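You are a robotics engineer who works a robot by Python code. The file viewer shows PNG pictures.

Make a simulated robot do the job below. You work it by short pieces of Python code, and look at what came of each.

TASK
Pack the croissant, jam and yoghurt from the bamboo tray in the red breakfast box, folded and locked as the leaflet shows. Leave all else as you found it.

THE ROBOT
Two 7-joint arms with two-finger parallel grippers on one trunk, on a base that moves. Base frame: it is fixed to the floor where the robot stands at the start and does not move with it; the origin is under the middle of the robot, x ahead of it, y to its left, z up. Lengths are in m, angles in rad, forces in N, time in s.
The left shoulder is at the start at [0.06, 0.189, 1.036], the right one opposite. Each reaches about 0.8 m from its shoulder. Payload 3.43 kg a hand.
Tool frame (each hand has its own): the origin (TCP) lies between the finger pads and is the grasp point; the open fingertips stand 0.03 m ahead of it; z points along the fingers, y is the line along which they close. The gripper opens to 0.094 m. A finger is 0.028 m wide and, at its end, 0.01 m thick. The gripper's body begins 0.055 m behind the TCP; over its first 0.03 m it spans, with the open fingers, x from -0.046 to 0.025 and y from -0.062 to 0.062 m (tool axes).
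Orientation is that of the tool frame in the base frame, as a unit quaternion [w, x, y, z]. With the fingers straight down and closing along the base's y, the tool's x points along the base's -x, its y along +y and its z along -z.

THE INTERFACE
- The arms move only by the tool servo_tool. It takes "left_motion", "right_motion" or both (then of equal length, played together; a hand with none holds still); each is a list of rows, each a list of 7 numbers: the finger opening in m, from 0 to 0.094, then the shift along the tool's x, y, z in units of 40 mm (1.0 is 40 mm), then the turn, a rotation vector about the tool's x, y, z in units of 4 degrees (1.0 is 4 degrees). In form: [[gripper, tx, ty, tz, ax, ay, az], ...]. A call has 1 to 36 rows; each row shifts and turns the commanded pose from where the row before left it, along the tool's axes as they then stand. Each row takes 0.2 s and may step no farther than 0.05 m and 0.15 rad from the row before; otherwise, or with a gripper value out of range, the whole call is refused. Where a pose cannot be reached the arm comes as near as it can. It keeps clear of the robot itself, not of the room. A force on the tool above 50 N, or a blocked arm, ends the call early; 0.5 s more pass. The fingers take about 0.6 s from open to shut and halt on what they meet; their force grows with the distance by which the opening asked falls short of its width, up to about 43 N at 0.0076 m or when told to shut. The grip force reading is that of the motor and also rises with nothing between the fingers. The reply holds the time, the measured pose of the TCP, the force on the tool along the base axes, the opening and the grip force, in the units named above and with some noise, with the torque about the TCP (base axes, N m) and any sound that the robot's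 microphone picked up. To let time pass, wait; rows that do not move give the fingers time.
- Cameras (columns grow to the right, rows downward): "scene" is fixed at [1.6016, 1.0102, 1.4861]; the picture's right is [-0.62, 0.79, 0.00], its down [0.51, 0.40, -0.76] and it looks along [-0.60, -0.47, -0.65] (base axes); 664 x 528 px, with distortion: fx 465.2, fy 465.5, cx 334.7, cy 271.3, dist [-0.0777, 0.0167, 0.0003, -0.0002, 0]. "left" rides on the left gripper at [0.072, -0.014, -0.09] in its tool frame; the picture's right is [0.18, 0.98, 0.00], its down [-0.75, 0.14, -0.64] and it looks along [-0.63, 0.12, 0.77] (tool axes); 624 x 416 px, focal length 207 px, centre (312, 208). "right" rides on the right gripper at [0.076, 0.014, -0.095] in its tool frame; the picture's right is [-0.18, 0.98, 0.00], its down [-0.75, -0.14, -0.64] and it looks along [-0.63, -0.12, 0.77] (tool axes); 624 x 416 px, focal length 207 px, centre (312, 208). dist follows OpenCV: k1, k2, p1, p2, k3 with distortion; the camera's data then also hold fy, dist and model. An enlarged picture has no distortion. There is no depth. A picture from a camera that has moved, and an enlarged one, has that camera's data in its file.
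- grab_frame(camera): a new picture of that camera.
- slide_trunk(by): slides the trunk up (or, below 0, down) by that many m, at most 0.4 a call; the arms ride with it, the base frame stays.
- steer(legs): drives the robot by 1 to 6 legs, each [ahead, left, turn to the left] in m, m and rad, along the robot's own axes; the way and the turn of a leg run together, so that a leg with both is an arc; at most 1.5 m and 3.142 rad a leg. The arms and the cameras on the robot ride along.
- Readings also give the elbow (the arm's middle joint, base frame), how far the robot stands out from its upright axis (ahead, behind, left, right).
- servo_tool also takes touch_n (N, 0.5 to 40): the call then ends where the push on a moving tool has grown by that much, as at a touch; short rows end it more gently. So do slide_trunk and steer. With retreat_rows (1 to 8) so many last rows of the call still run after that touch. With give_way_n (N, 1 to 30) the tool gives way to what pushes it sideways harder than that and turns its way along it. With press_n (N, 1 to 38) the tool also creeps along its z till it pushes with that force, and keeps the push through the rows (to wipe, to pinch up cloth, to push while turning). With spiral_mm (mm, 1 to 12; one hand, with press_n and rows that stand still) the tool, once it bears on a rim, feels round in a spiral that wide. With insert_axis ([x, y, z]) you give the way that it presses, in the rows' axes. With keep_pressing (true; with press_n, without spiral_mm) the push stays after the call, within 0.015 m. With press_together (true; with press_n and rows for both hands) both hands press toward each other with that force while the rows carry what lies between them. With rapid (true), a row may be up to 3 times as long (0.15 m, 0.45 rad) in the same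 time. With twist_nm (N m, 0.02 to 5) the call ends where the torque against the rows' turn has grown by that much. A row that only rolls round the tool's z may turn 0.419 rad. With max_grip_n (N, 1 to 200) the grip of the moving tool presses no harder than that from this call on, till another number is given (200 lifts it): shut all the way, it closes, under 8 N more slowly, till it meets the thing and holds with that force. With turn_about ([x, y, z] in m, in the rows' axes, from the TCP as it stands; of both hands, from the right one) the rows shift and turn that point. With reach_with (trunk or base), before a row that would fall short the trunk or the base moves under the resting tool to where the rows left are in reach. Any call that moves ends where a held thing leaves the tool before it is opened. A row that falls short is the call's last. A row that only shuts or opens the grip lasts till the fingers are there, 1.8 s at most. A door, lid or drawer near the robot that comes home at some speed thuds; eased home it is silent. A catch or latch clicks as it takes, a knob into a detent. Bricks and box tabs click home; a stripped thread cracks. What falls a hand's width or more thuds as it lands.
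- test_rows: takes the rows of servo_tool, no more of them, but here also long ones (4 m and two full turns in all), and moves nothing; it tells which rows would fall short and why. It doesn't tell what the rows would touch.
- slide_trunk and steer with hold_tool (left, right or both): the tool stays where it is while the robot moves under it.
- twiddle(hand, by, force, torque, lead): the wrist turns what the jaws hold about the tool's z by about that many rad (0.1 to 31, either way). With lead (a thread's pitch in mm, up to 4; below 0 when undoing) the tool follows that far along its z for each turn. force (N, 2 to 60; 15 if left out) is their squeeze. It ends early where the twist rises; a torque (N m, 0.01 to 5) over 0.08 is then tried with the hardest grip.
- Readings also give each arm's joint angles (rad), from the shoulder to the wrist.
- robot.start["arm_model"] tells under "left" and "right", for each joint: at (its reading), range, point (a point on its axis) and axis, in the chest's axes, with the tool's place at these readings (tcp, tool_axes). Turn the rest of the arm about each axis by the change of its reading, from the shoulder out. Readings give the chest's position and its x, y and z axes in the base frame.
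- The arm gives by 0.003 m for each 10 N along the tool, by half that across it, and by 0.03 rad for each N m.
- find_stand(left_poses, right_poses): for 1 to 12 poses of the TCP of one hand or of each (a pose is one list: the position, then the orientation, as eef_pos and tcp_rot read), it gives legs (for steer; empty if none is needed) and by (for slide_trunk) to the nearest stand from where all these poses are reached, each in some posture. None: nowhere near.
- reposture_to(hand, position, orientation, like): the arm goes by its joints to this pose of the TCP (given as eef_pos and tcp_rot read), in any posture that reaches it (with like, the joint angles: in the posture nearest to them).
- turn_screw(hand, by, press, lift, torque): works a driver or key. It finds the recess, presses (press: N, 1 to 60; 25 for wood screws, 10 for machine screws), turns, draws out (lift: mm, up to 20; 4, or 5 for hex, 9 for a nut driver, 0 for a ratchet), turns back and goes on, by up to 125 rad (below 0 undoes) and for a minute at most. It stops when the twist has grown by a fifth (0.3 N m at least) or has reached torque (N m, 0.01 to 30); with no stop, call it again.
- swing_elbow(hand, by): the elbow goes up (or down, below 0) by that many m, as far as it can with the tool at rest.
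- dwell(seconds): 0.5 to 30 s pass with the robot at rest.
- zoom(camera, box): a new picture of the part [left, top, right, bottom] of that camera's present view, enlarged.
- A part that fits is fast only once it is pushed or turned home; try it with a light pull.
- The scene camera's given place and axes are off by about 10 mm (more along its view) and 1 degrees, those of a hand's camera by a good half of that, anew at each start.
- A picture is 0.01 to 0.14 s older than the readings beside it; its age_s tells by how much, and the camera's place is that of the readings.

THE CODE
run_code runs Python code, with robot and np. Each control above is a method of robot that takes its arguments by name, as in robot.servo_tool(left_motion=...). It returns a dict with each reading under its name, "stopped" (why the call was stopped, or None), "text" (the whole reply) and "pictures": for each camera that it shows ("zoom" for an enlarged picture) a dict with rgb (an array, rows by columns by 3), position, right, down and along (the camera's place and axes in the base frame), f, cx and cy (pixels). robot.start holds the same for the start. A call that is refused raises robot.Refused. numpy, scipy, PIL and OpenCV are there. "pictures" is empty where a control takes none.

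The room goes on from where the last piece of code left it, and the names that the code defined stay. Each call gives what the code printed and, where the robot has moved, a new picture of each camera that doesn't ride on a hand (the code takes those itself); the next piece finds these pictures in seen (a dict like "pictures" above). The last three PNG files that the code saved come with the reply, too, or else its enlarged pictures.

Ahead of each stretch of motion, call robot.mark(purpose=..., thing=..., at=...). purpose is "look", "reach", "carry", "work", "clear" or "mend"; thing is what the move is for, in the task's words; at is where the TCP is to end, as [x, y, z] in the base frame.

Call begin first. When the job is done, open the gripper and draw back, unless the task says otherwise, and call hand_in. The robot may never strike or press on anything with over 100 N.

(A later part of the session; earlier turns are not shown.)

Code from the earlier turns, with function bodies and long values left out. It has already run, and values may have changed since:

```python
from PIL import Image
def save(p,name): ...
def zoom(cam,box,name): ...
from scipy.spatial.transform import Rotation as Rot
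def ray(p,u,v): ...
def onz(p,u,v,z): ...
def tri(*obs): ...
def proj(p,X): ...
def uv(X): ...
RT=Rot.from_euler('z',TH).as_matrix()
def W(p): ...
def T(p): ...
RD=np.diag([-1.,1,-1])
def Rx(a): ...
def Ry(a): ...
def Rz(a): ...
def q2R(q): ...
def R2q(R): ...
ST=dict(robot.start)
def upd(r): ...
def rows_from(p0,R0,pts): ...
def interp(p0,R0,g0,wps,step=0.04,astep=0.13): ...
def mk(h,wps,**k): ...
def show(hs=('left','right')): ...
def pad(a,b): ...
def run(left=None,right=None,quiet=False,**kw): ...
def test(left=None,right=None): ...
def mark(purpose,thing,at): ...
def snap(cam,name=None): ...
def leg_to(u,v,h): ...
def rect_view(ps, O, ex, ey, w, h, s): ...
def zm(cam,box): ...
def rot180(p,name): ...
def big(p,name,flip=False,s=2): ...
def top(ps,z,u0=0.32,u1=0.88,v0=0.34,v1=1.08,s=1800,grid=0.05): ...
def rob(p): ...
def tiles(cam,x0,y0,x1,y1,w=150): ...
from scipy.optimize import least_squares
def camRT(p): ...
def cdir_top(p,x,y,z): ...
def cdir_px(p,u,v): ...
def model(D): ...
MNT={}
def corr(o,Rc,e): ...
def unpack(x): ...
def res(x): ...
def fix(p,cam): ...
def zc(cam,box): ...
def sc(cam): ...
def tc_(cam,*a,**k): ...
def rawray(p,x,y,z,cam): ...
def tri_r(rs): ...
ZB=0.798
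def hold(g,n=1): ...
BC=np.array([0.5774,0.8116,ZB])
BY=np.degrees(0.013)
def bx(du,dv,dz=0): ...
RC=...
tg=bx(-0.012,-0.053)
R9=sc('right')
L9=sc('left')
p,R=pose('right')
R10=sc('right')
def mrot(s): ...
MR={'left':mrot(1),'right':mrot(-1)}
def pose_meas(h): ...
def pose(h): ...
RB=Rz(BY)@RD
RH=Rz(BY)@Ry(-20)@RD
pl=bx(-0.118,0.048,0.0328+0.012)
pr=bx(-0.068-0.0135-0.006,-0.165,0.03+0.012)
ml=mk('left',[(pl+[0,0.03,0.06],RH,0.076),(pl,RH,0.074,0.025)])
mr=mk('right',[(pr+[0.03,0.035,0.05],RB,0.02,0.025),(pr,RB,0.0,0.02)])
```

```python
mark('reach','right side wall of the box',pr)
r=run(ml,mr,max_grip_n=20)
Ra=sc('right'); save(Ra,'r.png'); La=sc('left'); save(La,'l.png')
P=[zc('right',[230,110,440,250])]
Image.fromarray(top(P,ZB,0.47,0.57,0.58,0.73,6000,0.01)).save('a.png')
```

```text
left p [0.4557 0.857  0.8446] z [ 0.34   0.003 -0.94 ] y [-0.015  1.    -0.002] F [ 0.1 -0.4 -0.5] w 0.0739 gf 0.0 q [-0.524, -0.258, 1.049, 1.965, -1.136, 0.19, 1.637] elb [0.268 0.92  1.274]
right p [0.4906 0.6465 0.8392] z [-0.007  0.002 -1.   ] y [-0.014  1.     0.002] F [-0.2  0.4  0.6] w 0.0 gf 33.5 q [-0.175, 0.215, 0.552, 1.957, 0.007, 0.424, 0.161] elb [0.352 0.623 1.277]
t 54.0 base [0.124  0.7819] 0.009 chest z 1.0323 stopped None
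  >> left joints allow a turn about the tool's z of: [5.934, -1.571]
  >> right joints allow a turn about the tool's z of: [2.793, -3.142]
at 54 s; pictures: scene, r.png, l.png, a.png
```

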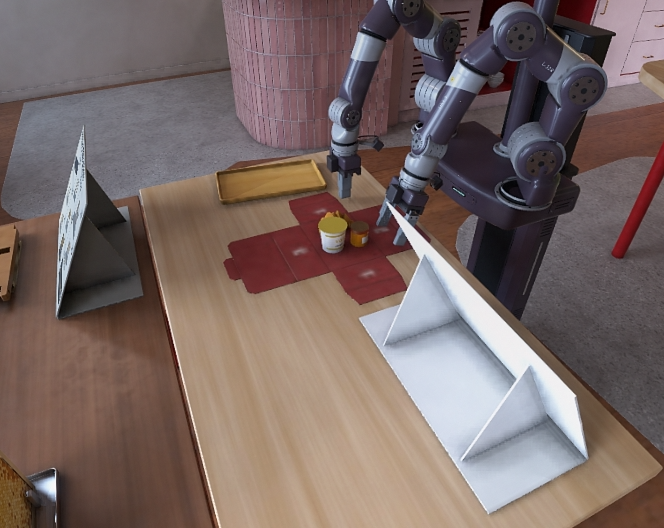

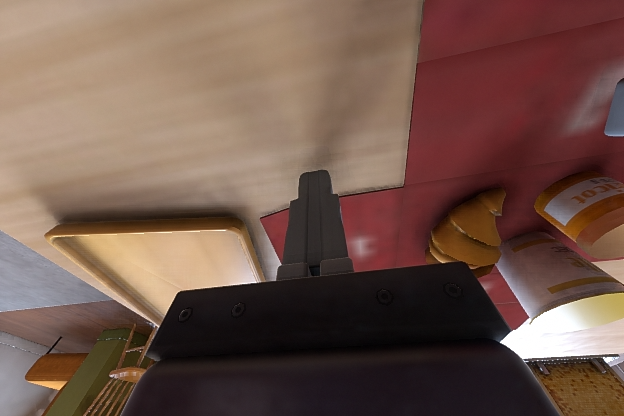

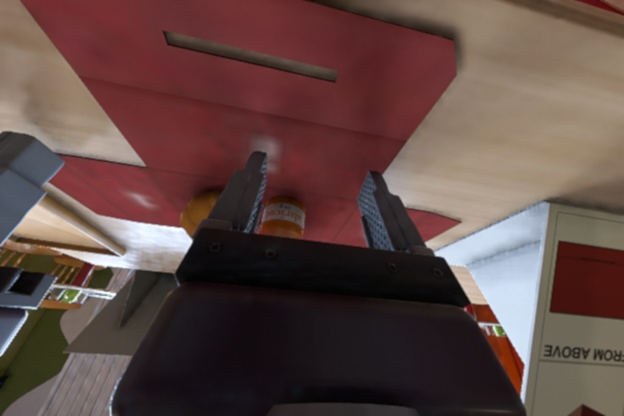

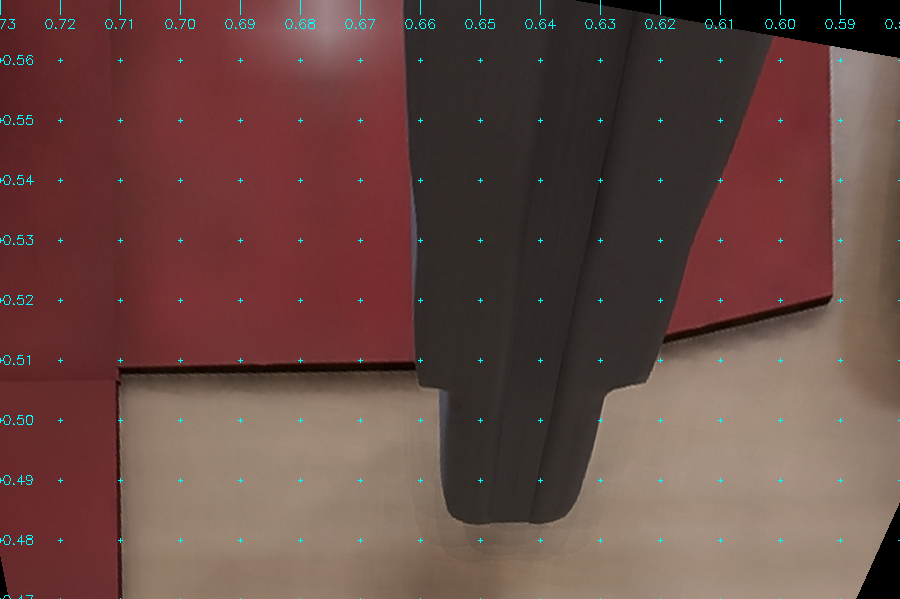

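```python
p,R=pose('left'); print(p)
mark('work','hold the box blank down',bx(-0.118,0.048,0.0328))
r=run(left=mk('left',[([p[0]+0.002,p[1],0.828],RH,0.074,0.004)]),touch_n=3)
p,R=pose('left'); print('tip z',p[2]-0.0328)
ax=[float(x) for x in R.T@np.array([0,0,-1.])]
r=run(left=hold(0.074,2),press_n=22,insert_axis=ax,keep_pressing=True)
p,R=pose('right'); print(p)
mark('reach','right side wall of the box',[0.4915,0.646,0.8265])
r=run(right=mk('right',[([0.4915,0.646,0.831],RB,0.0,0.004),([0.4915,0.646,0.823],RB,0.0,0.001)]),touch_n=2)
show(['left']); print('tip z',pose('right')[0][2]-0.03)
```

```text
[0.4557 0.857  0.8446]
left p [0.4577 0.8566 0.8358] z [ 0.34   0.005 -0.941] y [-0.017  1.    -0.001] F [ 1.   0.4 -0.2] w 0.0739 gf 0.0 q [-0.517, -0.243, 1.091, 1.93, -1.243, 0.182, 1.74] elb [0.274 0.92  1.269]
t 55.3 base [0.124  0.7819] 0.009 chest z 1.0359 stopped stopped in row 4 (left hand): the force on the tool changed by as much as was asked; the commanded pose now lies on the row's line, as far along as the tool got
  >> left joints allow a turn about the tool's z of: [5.934, -1.396]
  >> stopped in row 4 (left hand): the force on the tool changed by as much as was asked; the commanded pose now lies on the row's line, as far along as the tool got
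tip z 0.8030029617288522
left p [0.4581 0.8574 0.8354] z [ 0.349  0.002 -0.937] y [-0.014  1.    -0.002] F [ 0.7  1.9 22. ] w 0.0738 gf 0.2 q [-0.518, -0.262, 1.126, 1.909, -1.253, 0.185, 1.751] elb [0.276 0.92  1.27 ]
t 56.0 base [0.124 0.782] 0.009 chest z 1.0372 stopped None
  >> left joints allow a turn about the tool's z of: [6.109, -1.396]
[0.489  0.6477 0.8416]
right p [0.4938 0.6456 0.8298] z [-0.003  0.001 -1.   ] y [-0.016  1.     0.001] F [ 0.4 -0.   1.2] w 0.0 gf 33.5 q [-0.168, 0.25, 0.569, 1.939, 0.007, 0.387, 0.152] elb [0.36  0.623 1.27 ]
t 57.5 base [0.124  0.7819] 0.009 chest z 1.0367 stopped stopped in row 5 (right hand): the force on the tool changed by as much as was asked; the commanded pose now lies on the row's line, as far along as the tool got
  >> right joints allow a turn about the tool's z of: [2.793, -3.142]
  >> stopped in row 5 (right hand): the force on the tool changed by as much as was asked; the commanded pose now lies on the row's line, as far along as the tool got
left p [0.458  0.8574 0.8354] z [ 0.348  0.003 -0.937] y [-0.014  1.    -0.002] F [ 0.9  2.6 22.7] w 0.0738 gf 0.0 q [-0.52, -0.262, 1.121, 1.913, -1.25, 0.185, 1.749] elb [0.274 0.92  1.268]
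t 57.5 base [0.124  0.7819] 0.009 chest z 1.0367 stopped stopped in row 5 (right hand): the force on the tool changed by as much as was asked; the commanded pose now lies on the row's line, as far along as the tool got
tip z 0.7997843635458659
at 58 s; pictures: scene
```

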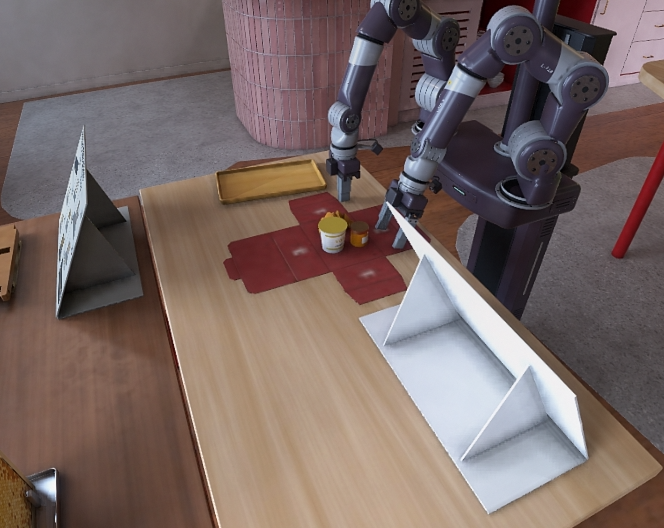

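```python
ZT=0.800; ZB=0.8015; BC[2]=ZB
a=zc('right',[260,140,420,230]); big(a,'a.png',True)
b=zc('left',[0,130,150,230]); big(b,'b.png',True)
mark('work','right side wall of the box',[0.496,0.646,0.83])
```

```text
at 58 s; pictures: a.png, b.png
```

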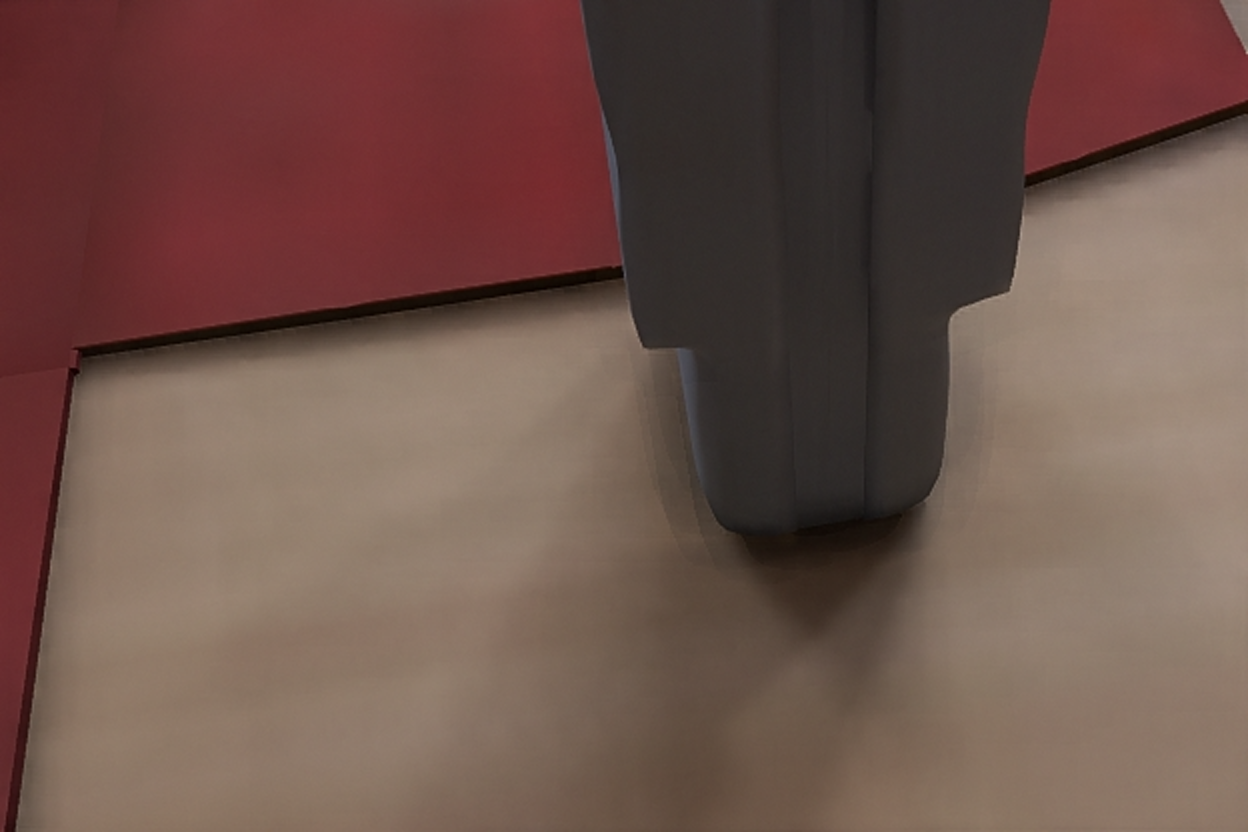

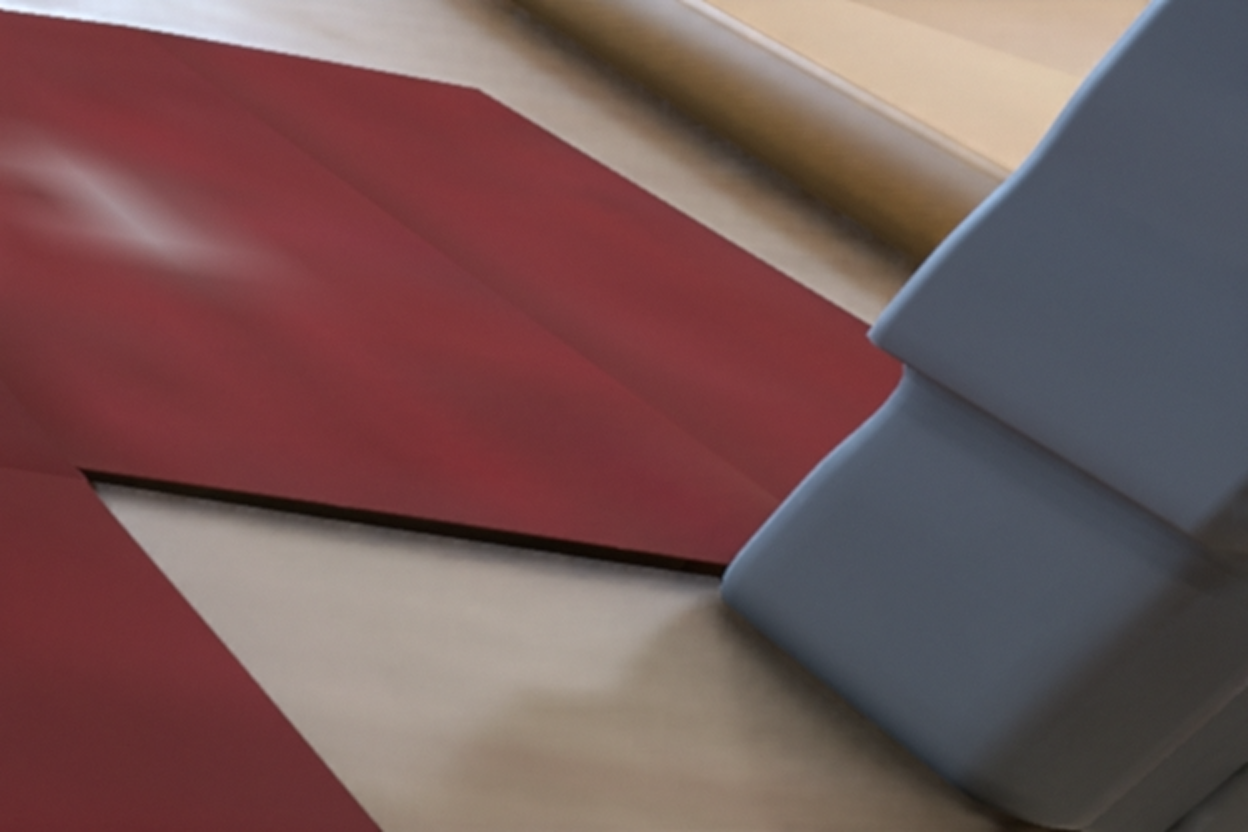

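```python
def arc_rows(h,side,r0,th0,th1,dth,g=0.0,R=None):
    # side: -1 right wall, +1 left wall; relative rows along the wall's arc
    R=RB if R is None else R
    n=max(1,int(np.ceil(abs(th1-th0)/dth))); ths=np.radians(np.linspace(th0,th1,n+1))
    pts=[Rz(BY)@np.array([0,side*r0*np.cos(t),r0*np.sin(t)]) for t in ths]
    return rows_from(pts[0],R,[(p,R,g) for p in pts[1:]])
r=run(right=hold(0.0,3),press_n=3.5,insert_axis=[-1,0,0])
show(['left'])
F=T(ST['right_contact_force']); p=pose('right')[0]
if p[0]<0.503:
    mark('work','right side wall of the box',[0.496,0.652,0.858])
    r=run(right=arc_rows('right',-1,0.066,0,25,4),press_n=3.5,insert_axis=[-1,0,0])
b=zc('left',[0,90,180,250]); big(b,'b.png',True)
```

```text
right p [0.4958 0.6455 0.8303] z [-0.004  0.002 -1.   ] y [-0.015  1.     0.002] F [-1.1 -0.7  0.5] w 0.0 gf 33.6 q [-0.166, 0.257, 0.565, 1.927, 0.007, 0.396, 0.152] elb [0.365 0.623 1.271]
t 58.3 base [0.124  0.7819] 0.009 chest z 1.0367 stopped None
  >> right joints allow a turn about the tool's z of: [2.793, -3.142]
left p [0.458  0.8574 0.8354] z [ 0.349  0.003 -0.937] y [-0.014  1.    -0.002] F [ 0.6  2.  22. ] w 0.0738 gf 0.0 q [-0.52, -0.262, 1.121, 1.913, -1.25, 0.185, 1.749] elb [0.274 0.92  1.268]
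t 58.3 base [0.124  0.7819] 0.009 chest z 1.0367 stopped None
right p [0.5024 0.6516 0.8572] z [-0.003  0.002 -1.   ] y [-0.015  1.     0.002] F [ 0.1 -0.8  0.7] w 0.0 gf 33.7 q [-0.182, 0.213, 0.517, 1.925, 0.005, 0.49, 0.168] elb [0.348 0.623 1.288]
t 60.1 base [0.124  0.7819] 0.009 chest z 1.0367 stopped None
  >> right joints allow a turn about the tool's z of: [2.793, -3.142]
at 60 s; pictures: scene, b.png
```

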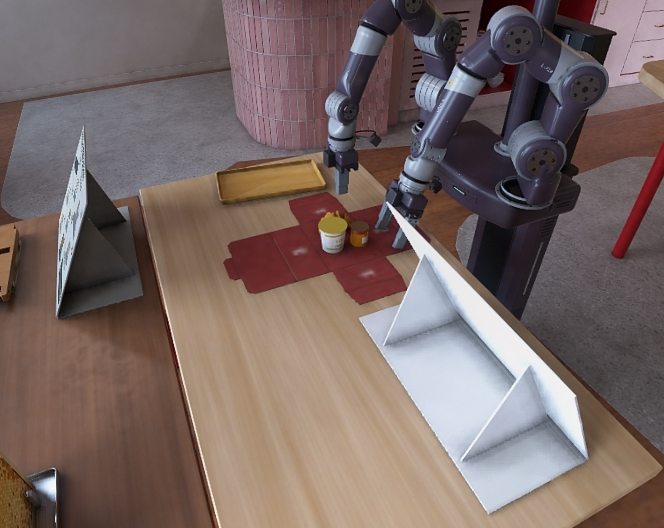

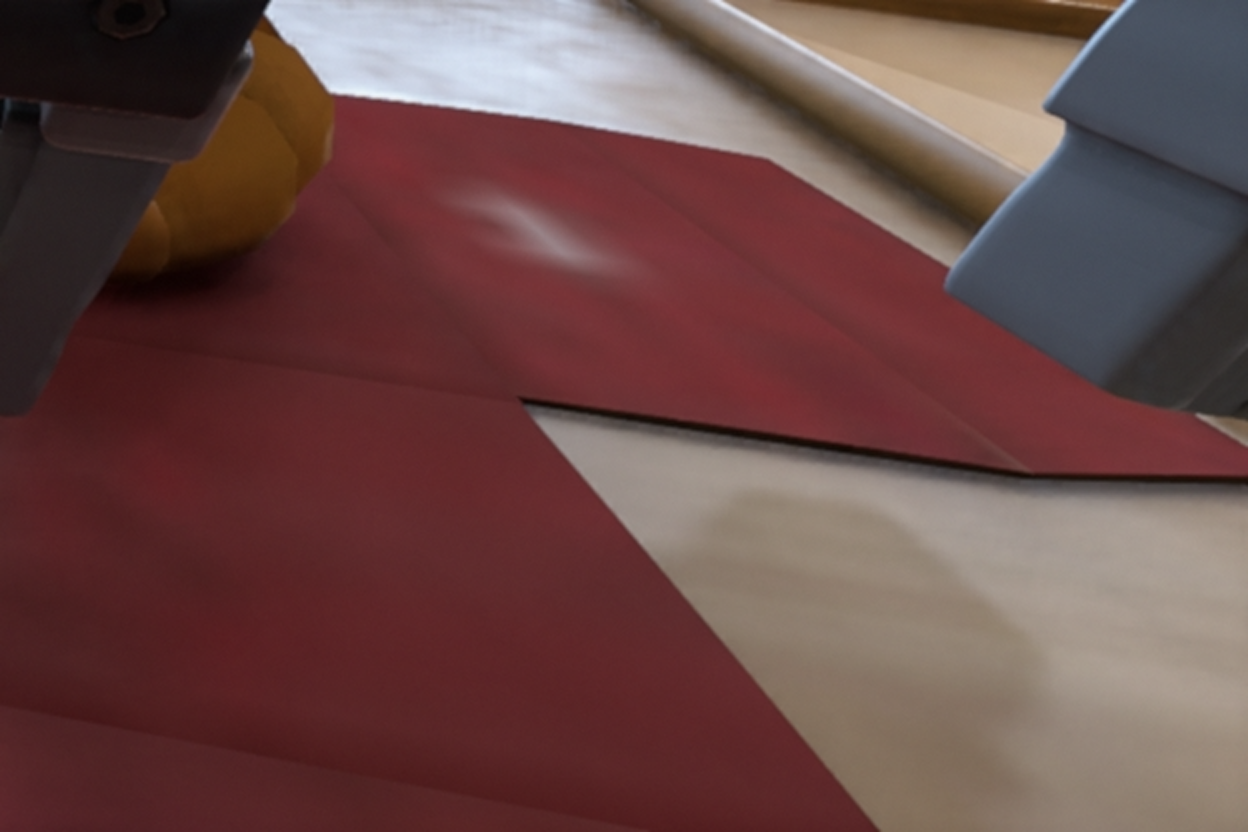

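```python
mark('mend','right side wall of the box',[0.4925,0.646,0.83])
r=run(right=mk('right',[([0.492,0.646,0.838],RB,0.0,0.012)]),quiet=True)
r=run(right=mk('right',[([0.492,0.646,0.833],RB,0.0,0.003),([0.492,0.646,0.826],RB,0.0,0.001)]),touch_n=2)
r=run(right=hold(0.0,12),press_n=4,insert_axis=[-1,0,0])
show(['left'])
b=zc('left',[0,130,150,230]); big(b,'b.png',True)
```

```text
>> right joints allow a turn about the tool's z of: [2.793, -3.142]
right p [0.4931 0.645  0.8309] z [-0.001 -0.    -1.   ] y [-0.008  1.    -0.   ] F [-0.3  0.1  0.4] w 0.0 gf 33.8 q [-0.173, 0.246, 0.572, 1.941, 0.002, 0.382, 0.166] elb [0.363 0.622 1.274]
t 63.3 base [0.124  0.7819] 0.009 chest z 1.0367 stopped stopped in row 7 (right hand): the force on the tool changed by as much as was asked; the commanded pose now lies on the row's line, as far along as the tool got
  >> right joints allow a turn about the tool's z of: [2.793, -3.142]
  >> stopped in row 7 (right hand): the force on the tool changed by as much as was asked; the commanded pose now lies on the row's line, as far along as the tool got
right p [0.4968 0.6465 0.8302] z [-0.005 -0.    -1.   ] y [-0.008  1.    -0.   ] F [-3.4 -0.2  0.5] w 0.0 gf 33.2 q [-0.169, 0.258, 0.565, 1.923, 0.002, 0.398, 0.164] elb [0.364 0.623 1.27 ]
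t 65.9 base [0.124  0.7819] 0.009 chest z 1.0367 stopped None
  >> right joints allow a turn about the tool's z of: [2.793, -3.142]
left p [0.4582 0.8573 0.8355] z [ 0.35   0.004 -0.937] y [-0.014  1.    -0.001] F [ 1.3  2.6 21.6] w 0.0738 gf 0.1 q [-0.52, -0.262, 1.124, 1.909, -1.25, 0.187, 1.749] elb [0.274 0.918 1.269]
t 65.9 base [0.124  0.7819] 0.009 chest z 1.0367 stopped None
at 66 s; pictures: scene, b.png
```

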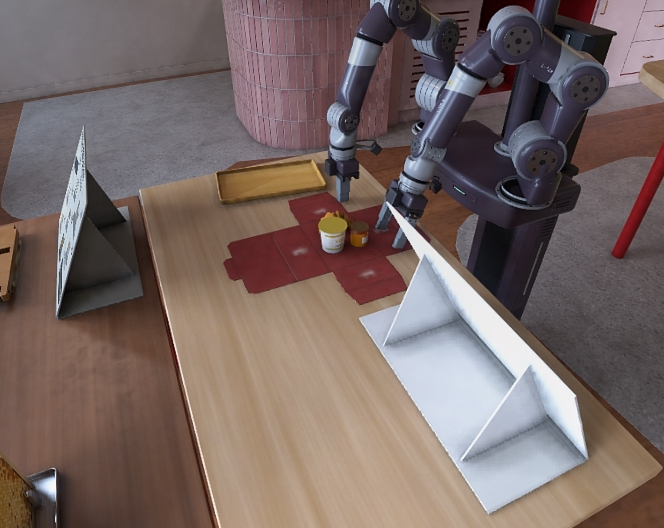

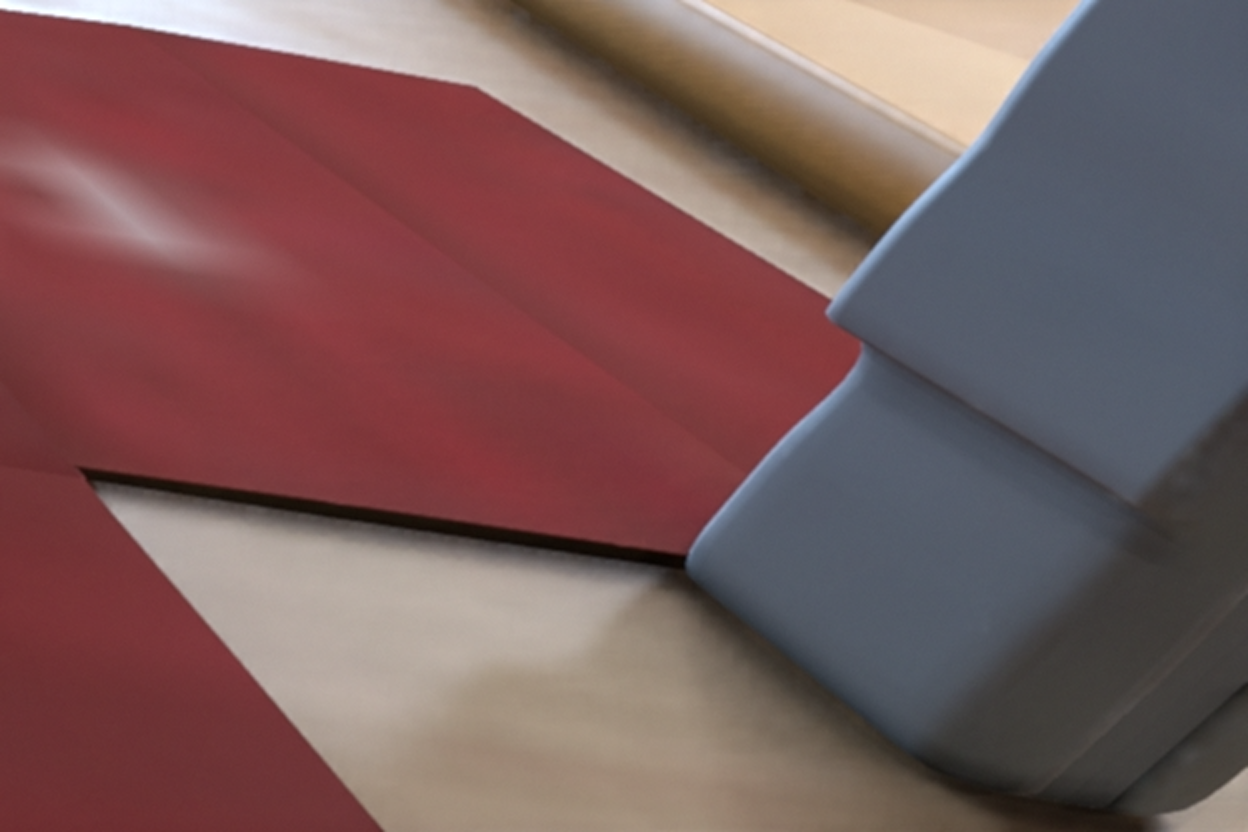

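```python
mark('work','right side wall of the box',[0.497,0.648,0.844])
r=run(right=arc_rows('right',-1,0.066,0,3,0.75)+arc_rows('right',-1,0.066,3,12,2),press_n=4,insert_axis=[-1,0,0])
b=zc('left',[0,90,180,250]); big(b,'b.png',True)
```

```text
right p [0.5014 0.6468 0.8435] z [-0.  0. -1.] y [-0.01  1.    0.  ] F [-0.7 -0.2  0.8] w 0.0 gf 33.7 q [-0.171, 0.237, 0.541, 1.922, 0.002, 0.442, 0.166] elb [0.36  0.623 1.278]
t 68.2 base [0.124  0.7819] 0.009 chest z 1.0367 stopped None
  >> right joints allow a turn about the tool's z of: [2.793, -3.142]
at 68 s; pictures: scene, b.png
```

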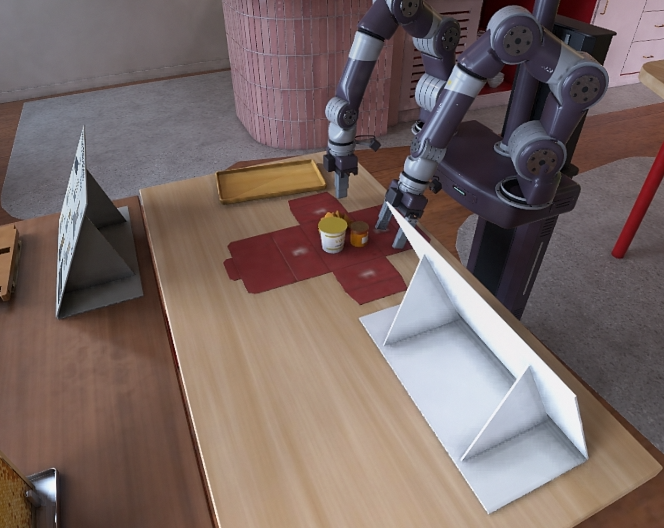

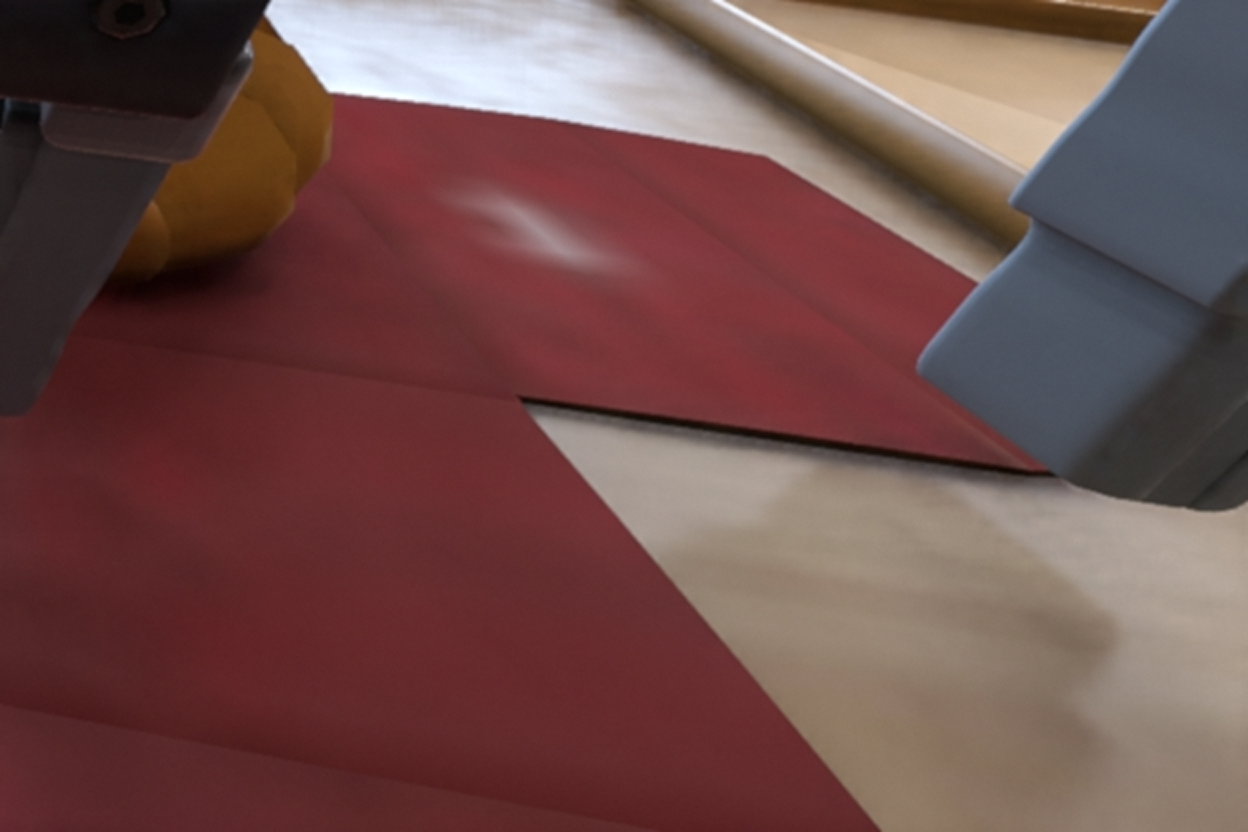

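```python
OFF=np.array([-0.014,0,0.029])
def scoop_rows(R0,alphas,lifts,side=0,r0=0.062,g=0.0,axis=None):
    # contact point fixed in u; tool pitches by alphas (deg), contact point rises by lifts
    c0=R0@OFF; pts=[]
    for a,l in zip(alphas,lifts):
        R=R0@Ry(-a)
        dv=side*(np.sqrt(r0**2-l**2)-r0)
        pts.append((c0+np.array([0,dv,l])-R@OFF,R,g))
    return rows_from(np.zeros(3),R0,pts)
print((RB@Ry(-30))[:,2])
al=[3,7,12,18,25,32]; lf=[0.028*np.sin(np.radians(a))+m for a,m in zip(al,[0.0003,0.0005,0.0007,0.001,0.001,0.001])]
rows=scoop_rows(RB,al,lf,-1)
print(np.round(rows,3))
test(right=mk('right',[([0.496,0.642,0.83],RB,0.0)])+rows+scoop_rows(RB@Ry(-32),[7,13],[0.015,0.03],-1))
```

```text
[ 0.5     0.0065 -0.866 ]
[[ 0.     0.037  0.001 -0.025  0.    -0.75  -0.   ]
 [ 0.     0.047  0.002 -0.027 -0.    -1.     0.   ]
 [ 0.     0.054  0.006 -0.031 -0.    -1.25  -0.   ]
 [ 0.     0.057  0.01  -0.036 -0.    -1.5   -0.   ]
 [ 0.     0.061  0.015 -0.028 -0.    -1.75   0.   ]
 [ 0.     0.054  0.018 -0.02   0.    -1.75   0.   ]]
right hand would fall short: row 6 (row 6: joint 2 at its end (1 is at the shoulder); short by 0.002 m and 0.087 rad; another posture of the arm reaches the last pose; with reach_with the robot looks for a place from which the rows are in reach)
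at 68 s; pictures: scene
```

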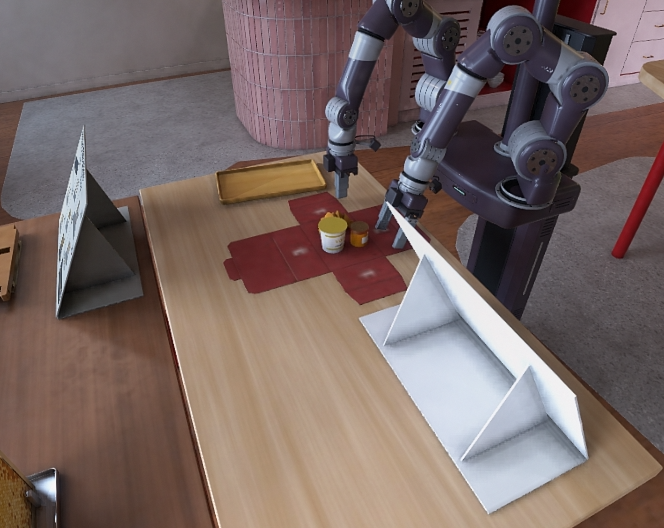

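```python
AM=robot.start['arm_model']
def fk(h,q,chest=None,full=False):
    m=AM[h]; R=np.eye(3); t=np.zeros(3); pts=[]
    for i in range(7):
        a=np.array(m['axis'][i]); a=a/np.linalg.norm(a); p=np.array(m['point'][i]); pts.append(R@p+t)
        Ri=Rot.from_rotvec(a*(q[i]-m['at'][i])).as_matrix(); t=t+R@(p-Ri@p); R=R@Ri
    P=R@np.array(m['tcp'])+t; Rt=R@np.array(m['tool_axes']).T
    if chest is None: c=T(ST['chest position']); C=RT.T@np.array(ST['chest axes']).T
    else: c=np.array(chest[:3]); C=Rz(chest[3] if len(chest)>3 else 0)
    if full: return c+C@P,C@Rt,[c+C@x for x in pts]
    return c+C@P,C@Rt
def ik(h,p,R,q0=None,chest=None,wreg=0.003):
    q0=np.array(ST[h+'_joint angles'] if q0 is None else q0,float); lo,hi=np.array(AM[h]['range']).T; q0=np.clip(q0,lo+0.011,hi-0.011)
    def f(q):
        P,Q=fk(h,q,chest); return np.r_[P-p,0.2*Rot.from_matrix(Q.T@R).as_rotvec(),wreg*(q-q0)]
    s=least_squares(f,q0,bounds=(lo+0.01,hi-0.01)); return s.x,np.linalg.norm(s.fun[:6])
for h in('left','right'): print(fk(h,ST[h+'_joint angles'])[0],pose_meas(h)[0])
def scoop_pts(R0,c0,az,alphas,lifts,side=0,r0=0.062,g=0.0):
    pts=[]
    for a,l in zip(alphas,lifts):
        R=Rz(az)@Ry(-a)@Rz(-az)@R0
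        dv=side*(np.sqrt(r0**2-l**2)-r0)
        pts.append((c0+np.array([0,dv,l])-R@OFF,R,g))
    return pts
p0=np.array([0.496,0.642,0.83])
al2=al+[39,45]; lf2=lf+[0.03,0.04]
for az in(9.0,):
    pts=scoop_pts(RB,p0+RB@OFF,az,al2,lf2,-1)
    q=None
    for p,R,g in pts:
        q,e=ik('right',p,R,q); print(q.round(2),round(e,4))
    test(right=mk('right',[(p0,RB,0.0)])+rows_from(p0,RB,pts))
```

```text
[0.458  0.8557 0.8367] [0.458  0.8562 0.8349]
[0.5018 0.6474 0.8459] [0.5016 0.6481 0.845 ]
[-0.16  0.22  0.59  1.97 -0.    0.31  0.15] 0.0
[-0.16  0.17  0.62  2.02 -0.01  0.21  0.16] 0.0
[-0.16  0.12  0.66  2.07 -0.03  0.08  0.18] 0.0
[-0.16  0.07  0.71  2.14  0.04 -0.08  0.11] 0.0001
[-0.17  0.02  0.78  2.19  0.03 -0.28  0.13] 0.0
[-0.17 -0.02  0.86  2.23  0.02 -0.49  0.14] 0.0
[-0.21 -0.07  0.92  2.27  0.06 -0.66  0.14] 0.0
[-0.26 -0.1   0.99  2.28  0.1  -0.81  0.15] 0.0
every row is in reach
at 68 s; pictures: scene
```

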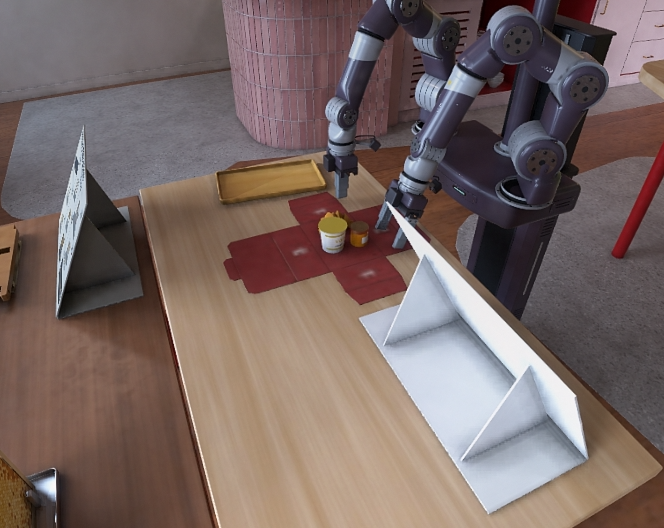

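```python
mark('mend','right side wall of the box',[0.497,0.642,0.83])
r=run(left=hold(0.074,3),press_n=32,insert_axis=ax,keep_pressing=True)
r=run(right=mk('right',[([0.493,0.6425,0.8345],RB,0.0,0.008)]),quiet=True)
r=run(right=mk('right',[([0.493,0.6425,0.826],RB,0.0,0.001)]),touch_n=2)
r=run(right=hold(0.0,9),press_n=6,insert_axis=[-1,0,0])
show(['left'])
b=zc('left',[0,130,150,230]); big(b,'b.png',True)
```

```text
left p [0.4574 0.8563 0.8349] z [ 0.352  0.004 -0.936] y [-0.016  1.    -0.002] F [ 1.   2.7 34.2] w 0.0738 gf 0.1 q [-0.522, -0.267, 1.133, 1.904, -1.251, 0.188, 1.752] elb [0.273 0.922 1.267]
t 69.0 base [0.124 0.782] 0.009 chest z 1.037 stopped None
  >> left joints allow a turn about the tool's z of: [6.109, -1.396]
  >> right joints allow a turn about the tool's z of: [2.793, -3.142]
right p [0.4925 0.6419 0.8292] z [-0.001  0.001 -1.   ] y [-0.01   1.     0.001] F [ 0.2 -0.1  0.4] w 0.0 gf 33.1 q [-0.157, 0.248, 0.572, 1.939, 0.002, 0.384, 0.152] elb [0.362 0.623 1.276]
t 72.0 base [0.124  0.7819] 0.009 chest z 1.0368 stopped stopped in row 8 (right hand): the force on the tool changed by as much as was asked; the commanded pose now lies on the row's line, as far along as the tool got
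  >> right joints allow a turn about the tool's z of: [2.793, -3.142]
  >> stopped in row 8 (right hand): the force on the tool changed by as much as was asked; the commanded pose now lies on the row's line, as far along as the tool got
right p [0.4969 0.6419 0.8292] z [-0.005 -0.003 -1.   ] y [-0.009  1.    -0.003] F [-6.1 -1.9  1.1] w 0.0 gf 33.3 q [-0.155, 0.262, 0.565, 1.92, 0.0, 0.403, 0.152] elb [0.367 0.622 1.272]
t 74.0 base [0.124  0.7819] 0.009 chest z 1.0366 stopped None
  >> right joints allow a turn about the tool's z of: [2.793, -3.142]
left p [0.4573 0.8562 0.835 ] z [ 0.353  0.005 -0.936] y [-0.017  1.    -0.002] F [ 2.1  5.  31.7] w 0.0738 gf 0.1 q [-0.52, -0.269, 1.134, 1.902, -1.251, 0.188, 1.752] elb [0.271 0.92  1.266]
t 74.0 base [0.124  0.7819] 0.009 chest z 1.0366 stopped None
at 74 s; pictures: scene, b.png
```

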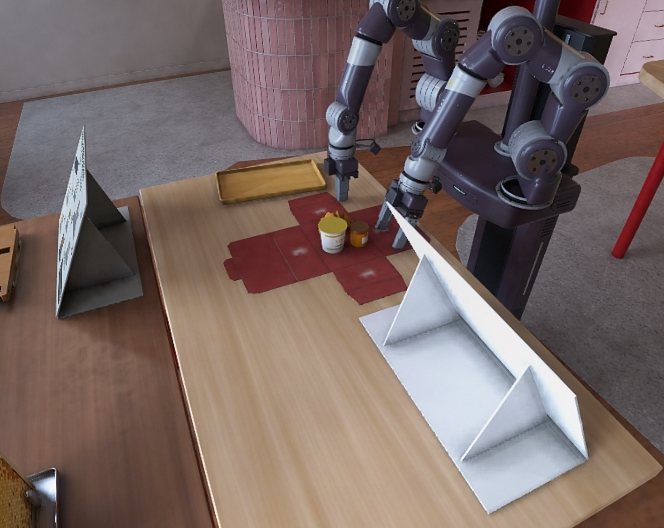

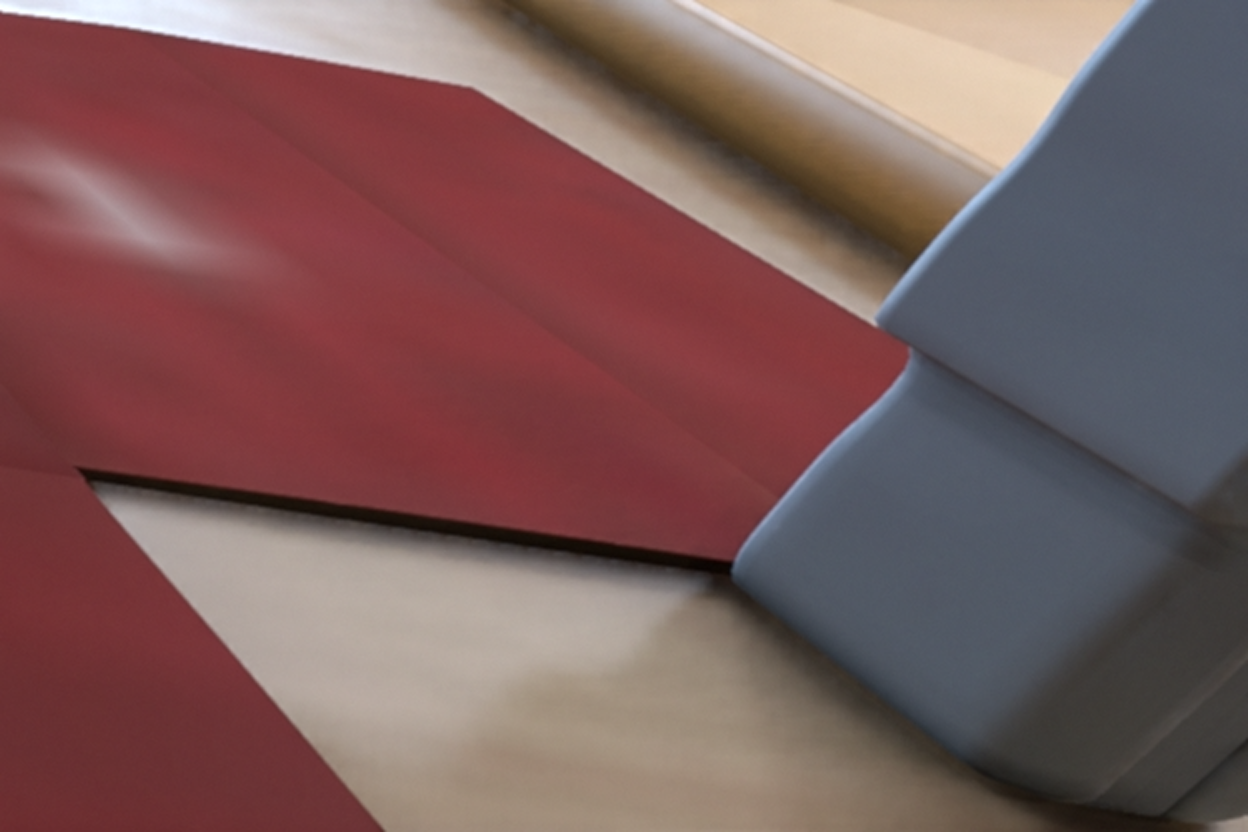

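```python
al=[3,7,12,18,25,32]; lf=[0.028*np.sin(np.radians(a))+m for a,m in zip(al,[0.0002,0.0005,0.0008,0.0012,0.0015,0.0015])]
pts=scoop_pts(RB,p0+RB@OFF,9.0,al,lf,-1)
mark('work','right side wall of the box',pts[-1][0])
r=run(right=rows_from(p0,RB,pts),press_n=6,insert_axis=[-1,0,0])
print('target',pts[-1][0])
b=zc('left',[0,60,210,250]); big(b,'b.png',True)
save(sc('right'),'r.png')
```

```text
right p [0.4929 0.6413 0.8351] z [ 0.384  0.059 -0.921] y [-0.026  0.998  0.053] F [ 0.1  1.1 -0.1] w 0.0 gf 33.1 q [-0.161, 0.038, 0.747, 2.145, 0.028, -0.187, 0.122] elb [0.328 0.614 1.282]
t 75.3 base [0.124  0.7819] 0.009 chest z 1.0366 stopped None
  >> right hand out of reach, approached as far as the arm can: row 5 (row 5: joint 2 at its end (1 is at the shoulder); short by 0.001 m and 0.035 rad)
  >> right joints allow a turn about the tool's z of: [5.585, -5.934]
target [0.4829 0.6421 0.8346]
at 75 s; pictures: scene, b.png, r.png
```

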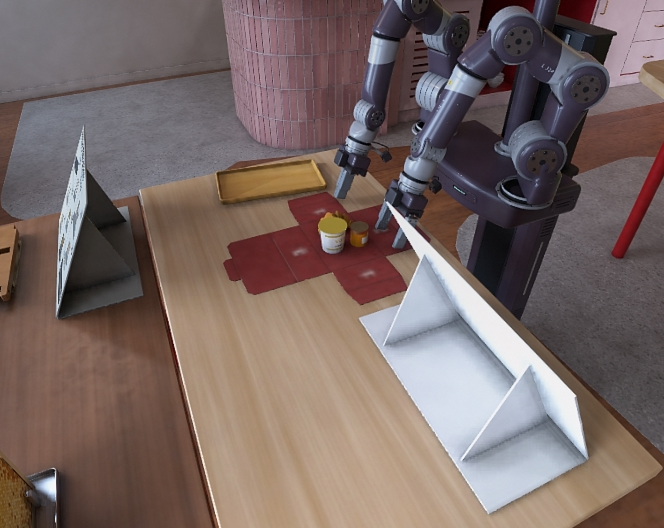

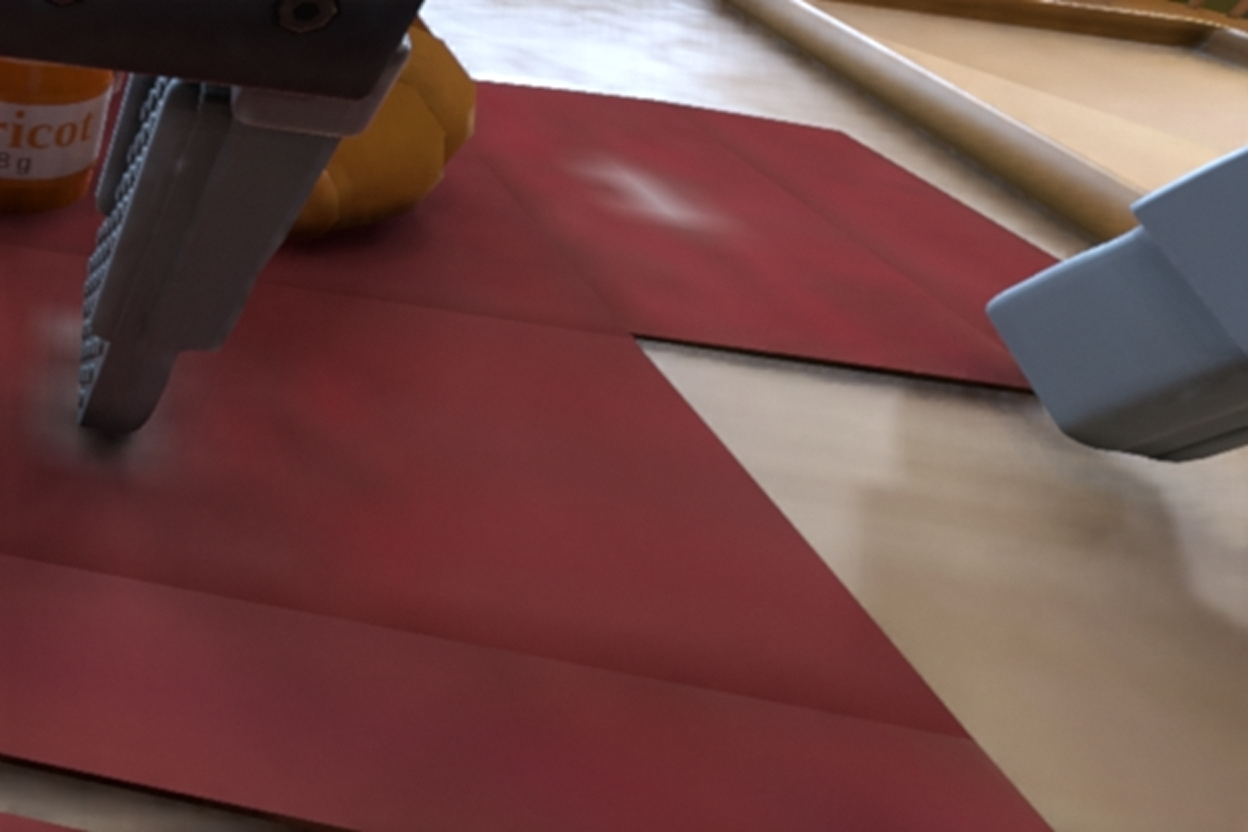

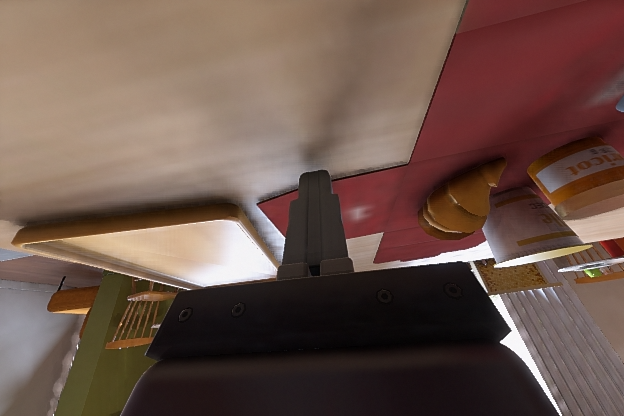

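```python
mark('mend','right side wall of the box',[0.497,0.642,0.83])
r=run(right=mk('right',[([0.493,0.6425,0.8355],RB,0.0,0.008)],astep=0.11))
r=run(right=mk('right',[([0.493,0.6425,0.826],RB,0.0,0.001)]),touch_n=2)
r=run(right=hold(0.0,9),press_n=6,insert_axis=[-1,0,0])
b0=zc('left',[20,150,124,220])
upd(robot.dwell(seconds=0.6)); show()
b1=zc('left',[20,150,124,220]); big(b1,'b.png',True)
```

```text
right p [0.4957 0.6425 0.8361] z [-0.002 -0.003 -1.   ] y [-0.016  1.    -0.003] F [-0.5  0.1 -0.6] w 0.0 gf 33.0 q [-0.161, 0.264, 0.538, 1.951, -0.007, 0.394, 0.157] elb [0.363 0.622 1.278]
t 76.6 base [0.124  0.7819] 0.009 chest z 1.0386 stopped None
  >> right joints allow a turn about the tool's z of: [2.793, -3.142]
right p [0.495  0.6431 0.8302] z [ 0.003  0.005 -1.   ] y [-0.006  1.     0.005] F [ 0.6 -0.3  0.6] w 0.0 gf 33.9 q [-0.157, 0.271, 0.55, 1.953, 0.012, 0.365, 0.145] elb [0.364 0.621 1.275]
t 79.0 base [0.124  0.7819] 0.009 chest z 1.0386 stopped stopped in row 10 (right hand): the force on the tool changed by as much as was asked; the commanded pose now lies on the row's line, as far along as the tool got
  >> right joints allow a turn about the tool's z of: [2.793, -3.142]
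  >> stopped in row 10 (right hand): the force on the tool changed by as much as was asked; the commanded pose now lies on the row's line, as far along as the tool got
right p [0.4989 0.6428 0.8292] z [-0.004  0.003 -1.   ] y [-0.007  1.     0.003] F [-5.3 -1.   0. ] w 0.0 gf 33.5 q [-0.155, 0.288, 0.541, 1.93, 0.012, 0.386, 0.143] elb [0.367 0.621 1.272]
t 81.0 base [0.124  0.7819] 0.009 chest z 1.0397 stopped None
  >> right joints allow a turn about the tool's z of: [2.793, -3.142]
left p [0.459  0.8558 0.8343] z [ 0.353  0.006 -0.935] y [-0.02   1.    -0.001] F [ 2.9  2.7 32.7] w 0.0738 gf 0.1 q [-0.522, -0.274, 1.162, 1.883, -1.258, 0.19, 1.765] elb [0.276 0.922 1.265]
right p [0.4989 0.6427 0.8292] z [-0.004  0.003 -1.   ] y [-0.007  1.     0.003] F [-5.  -0.6  0.8] w 0.0 gf 33.0 q [-0.155, 0.288, 0.541, 1.93, 0.012, 0.386, 0.143] elb [0.367 0.621 1.272]
t 81.7 base [0.124  0.7819] 0.009 chest z 1.0397 stopped None
at 82 s; pictures: scene, b.png
```

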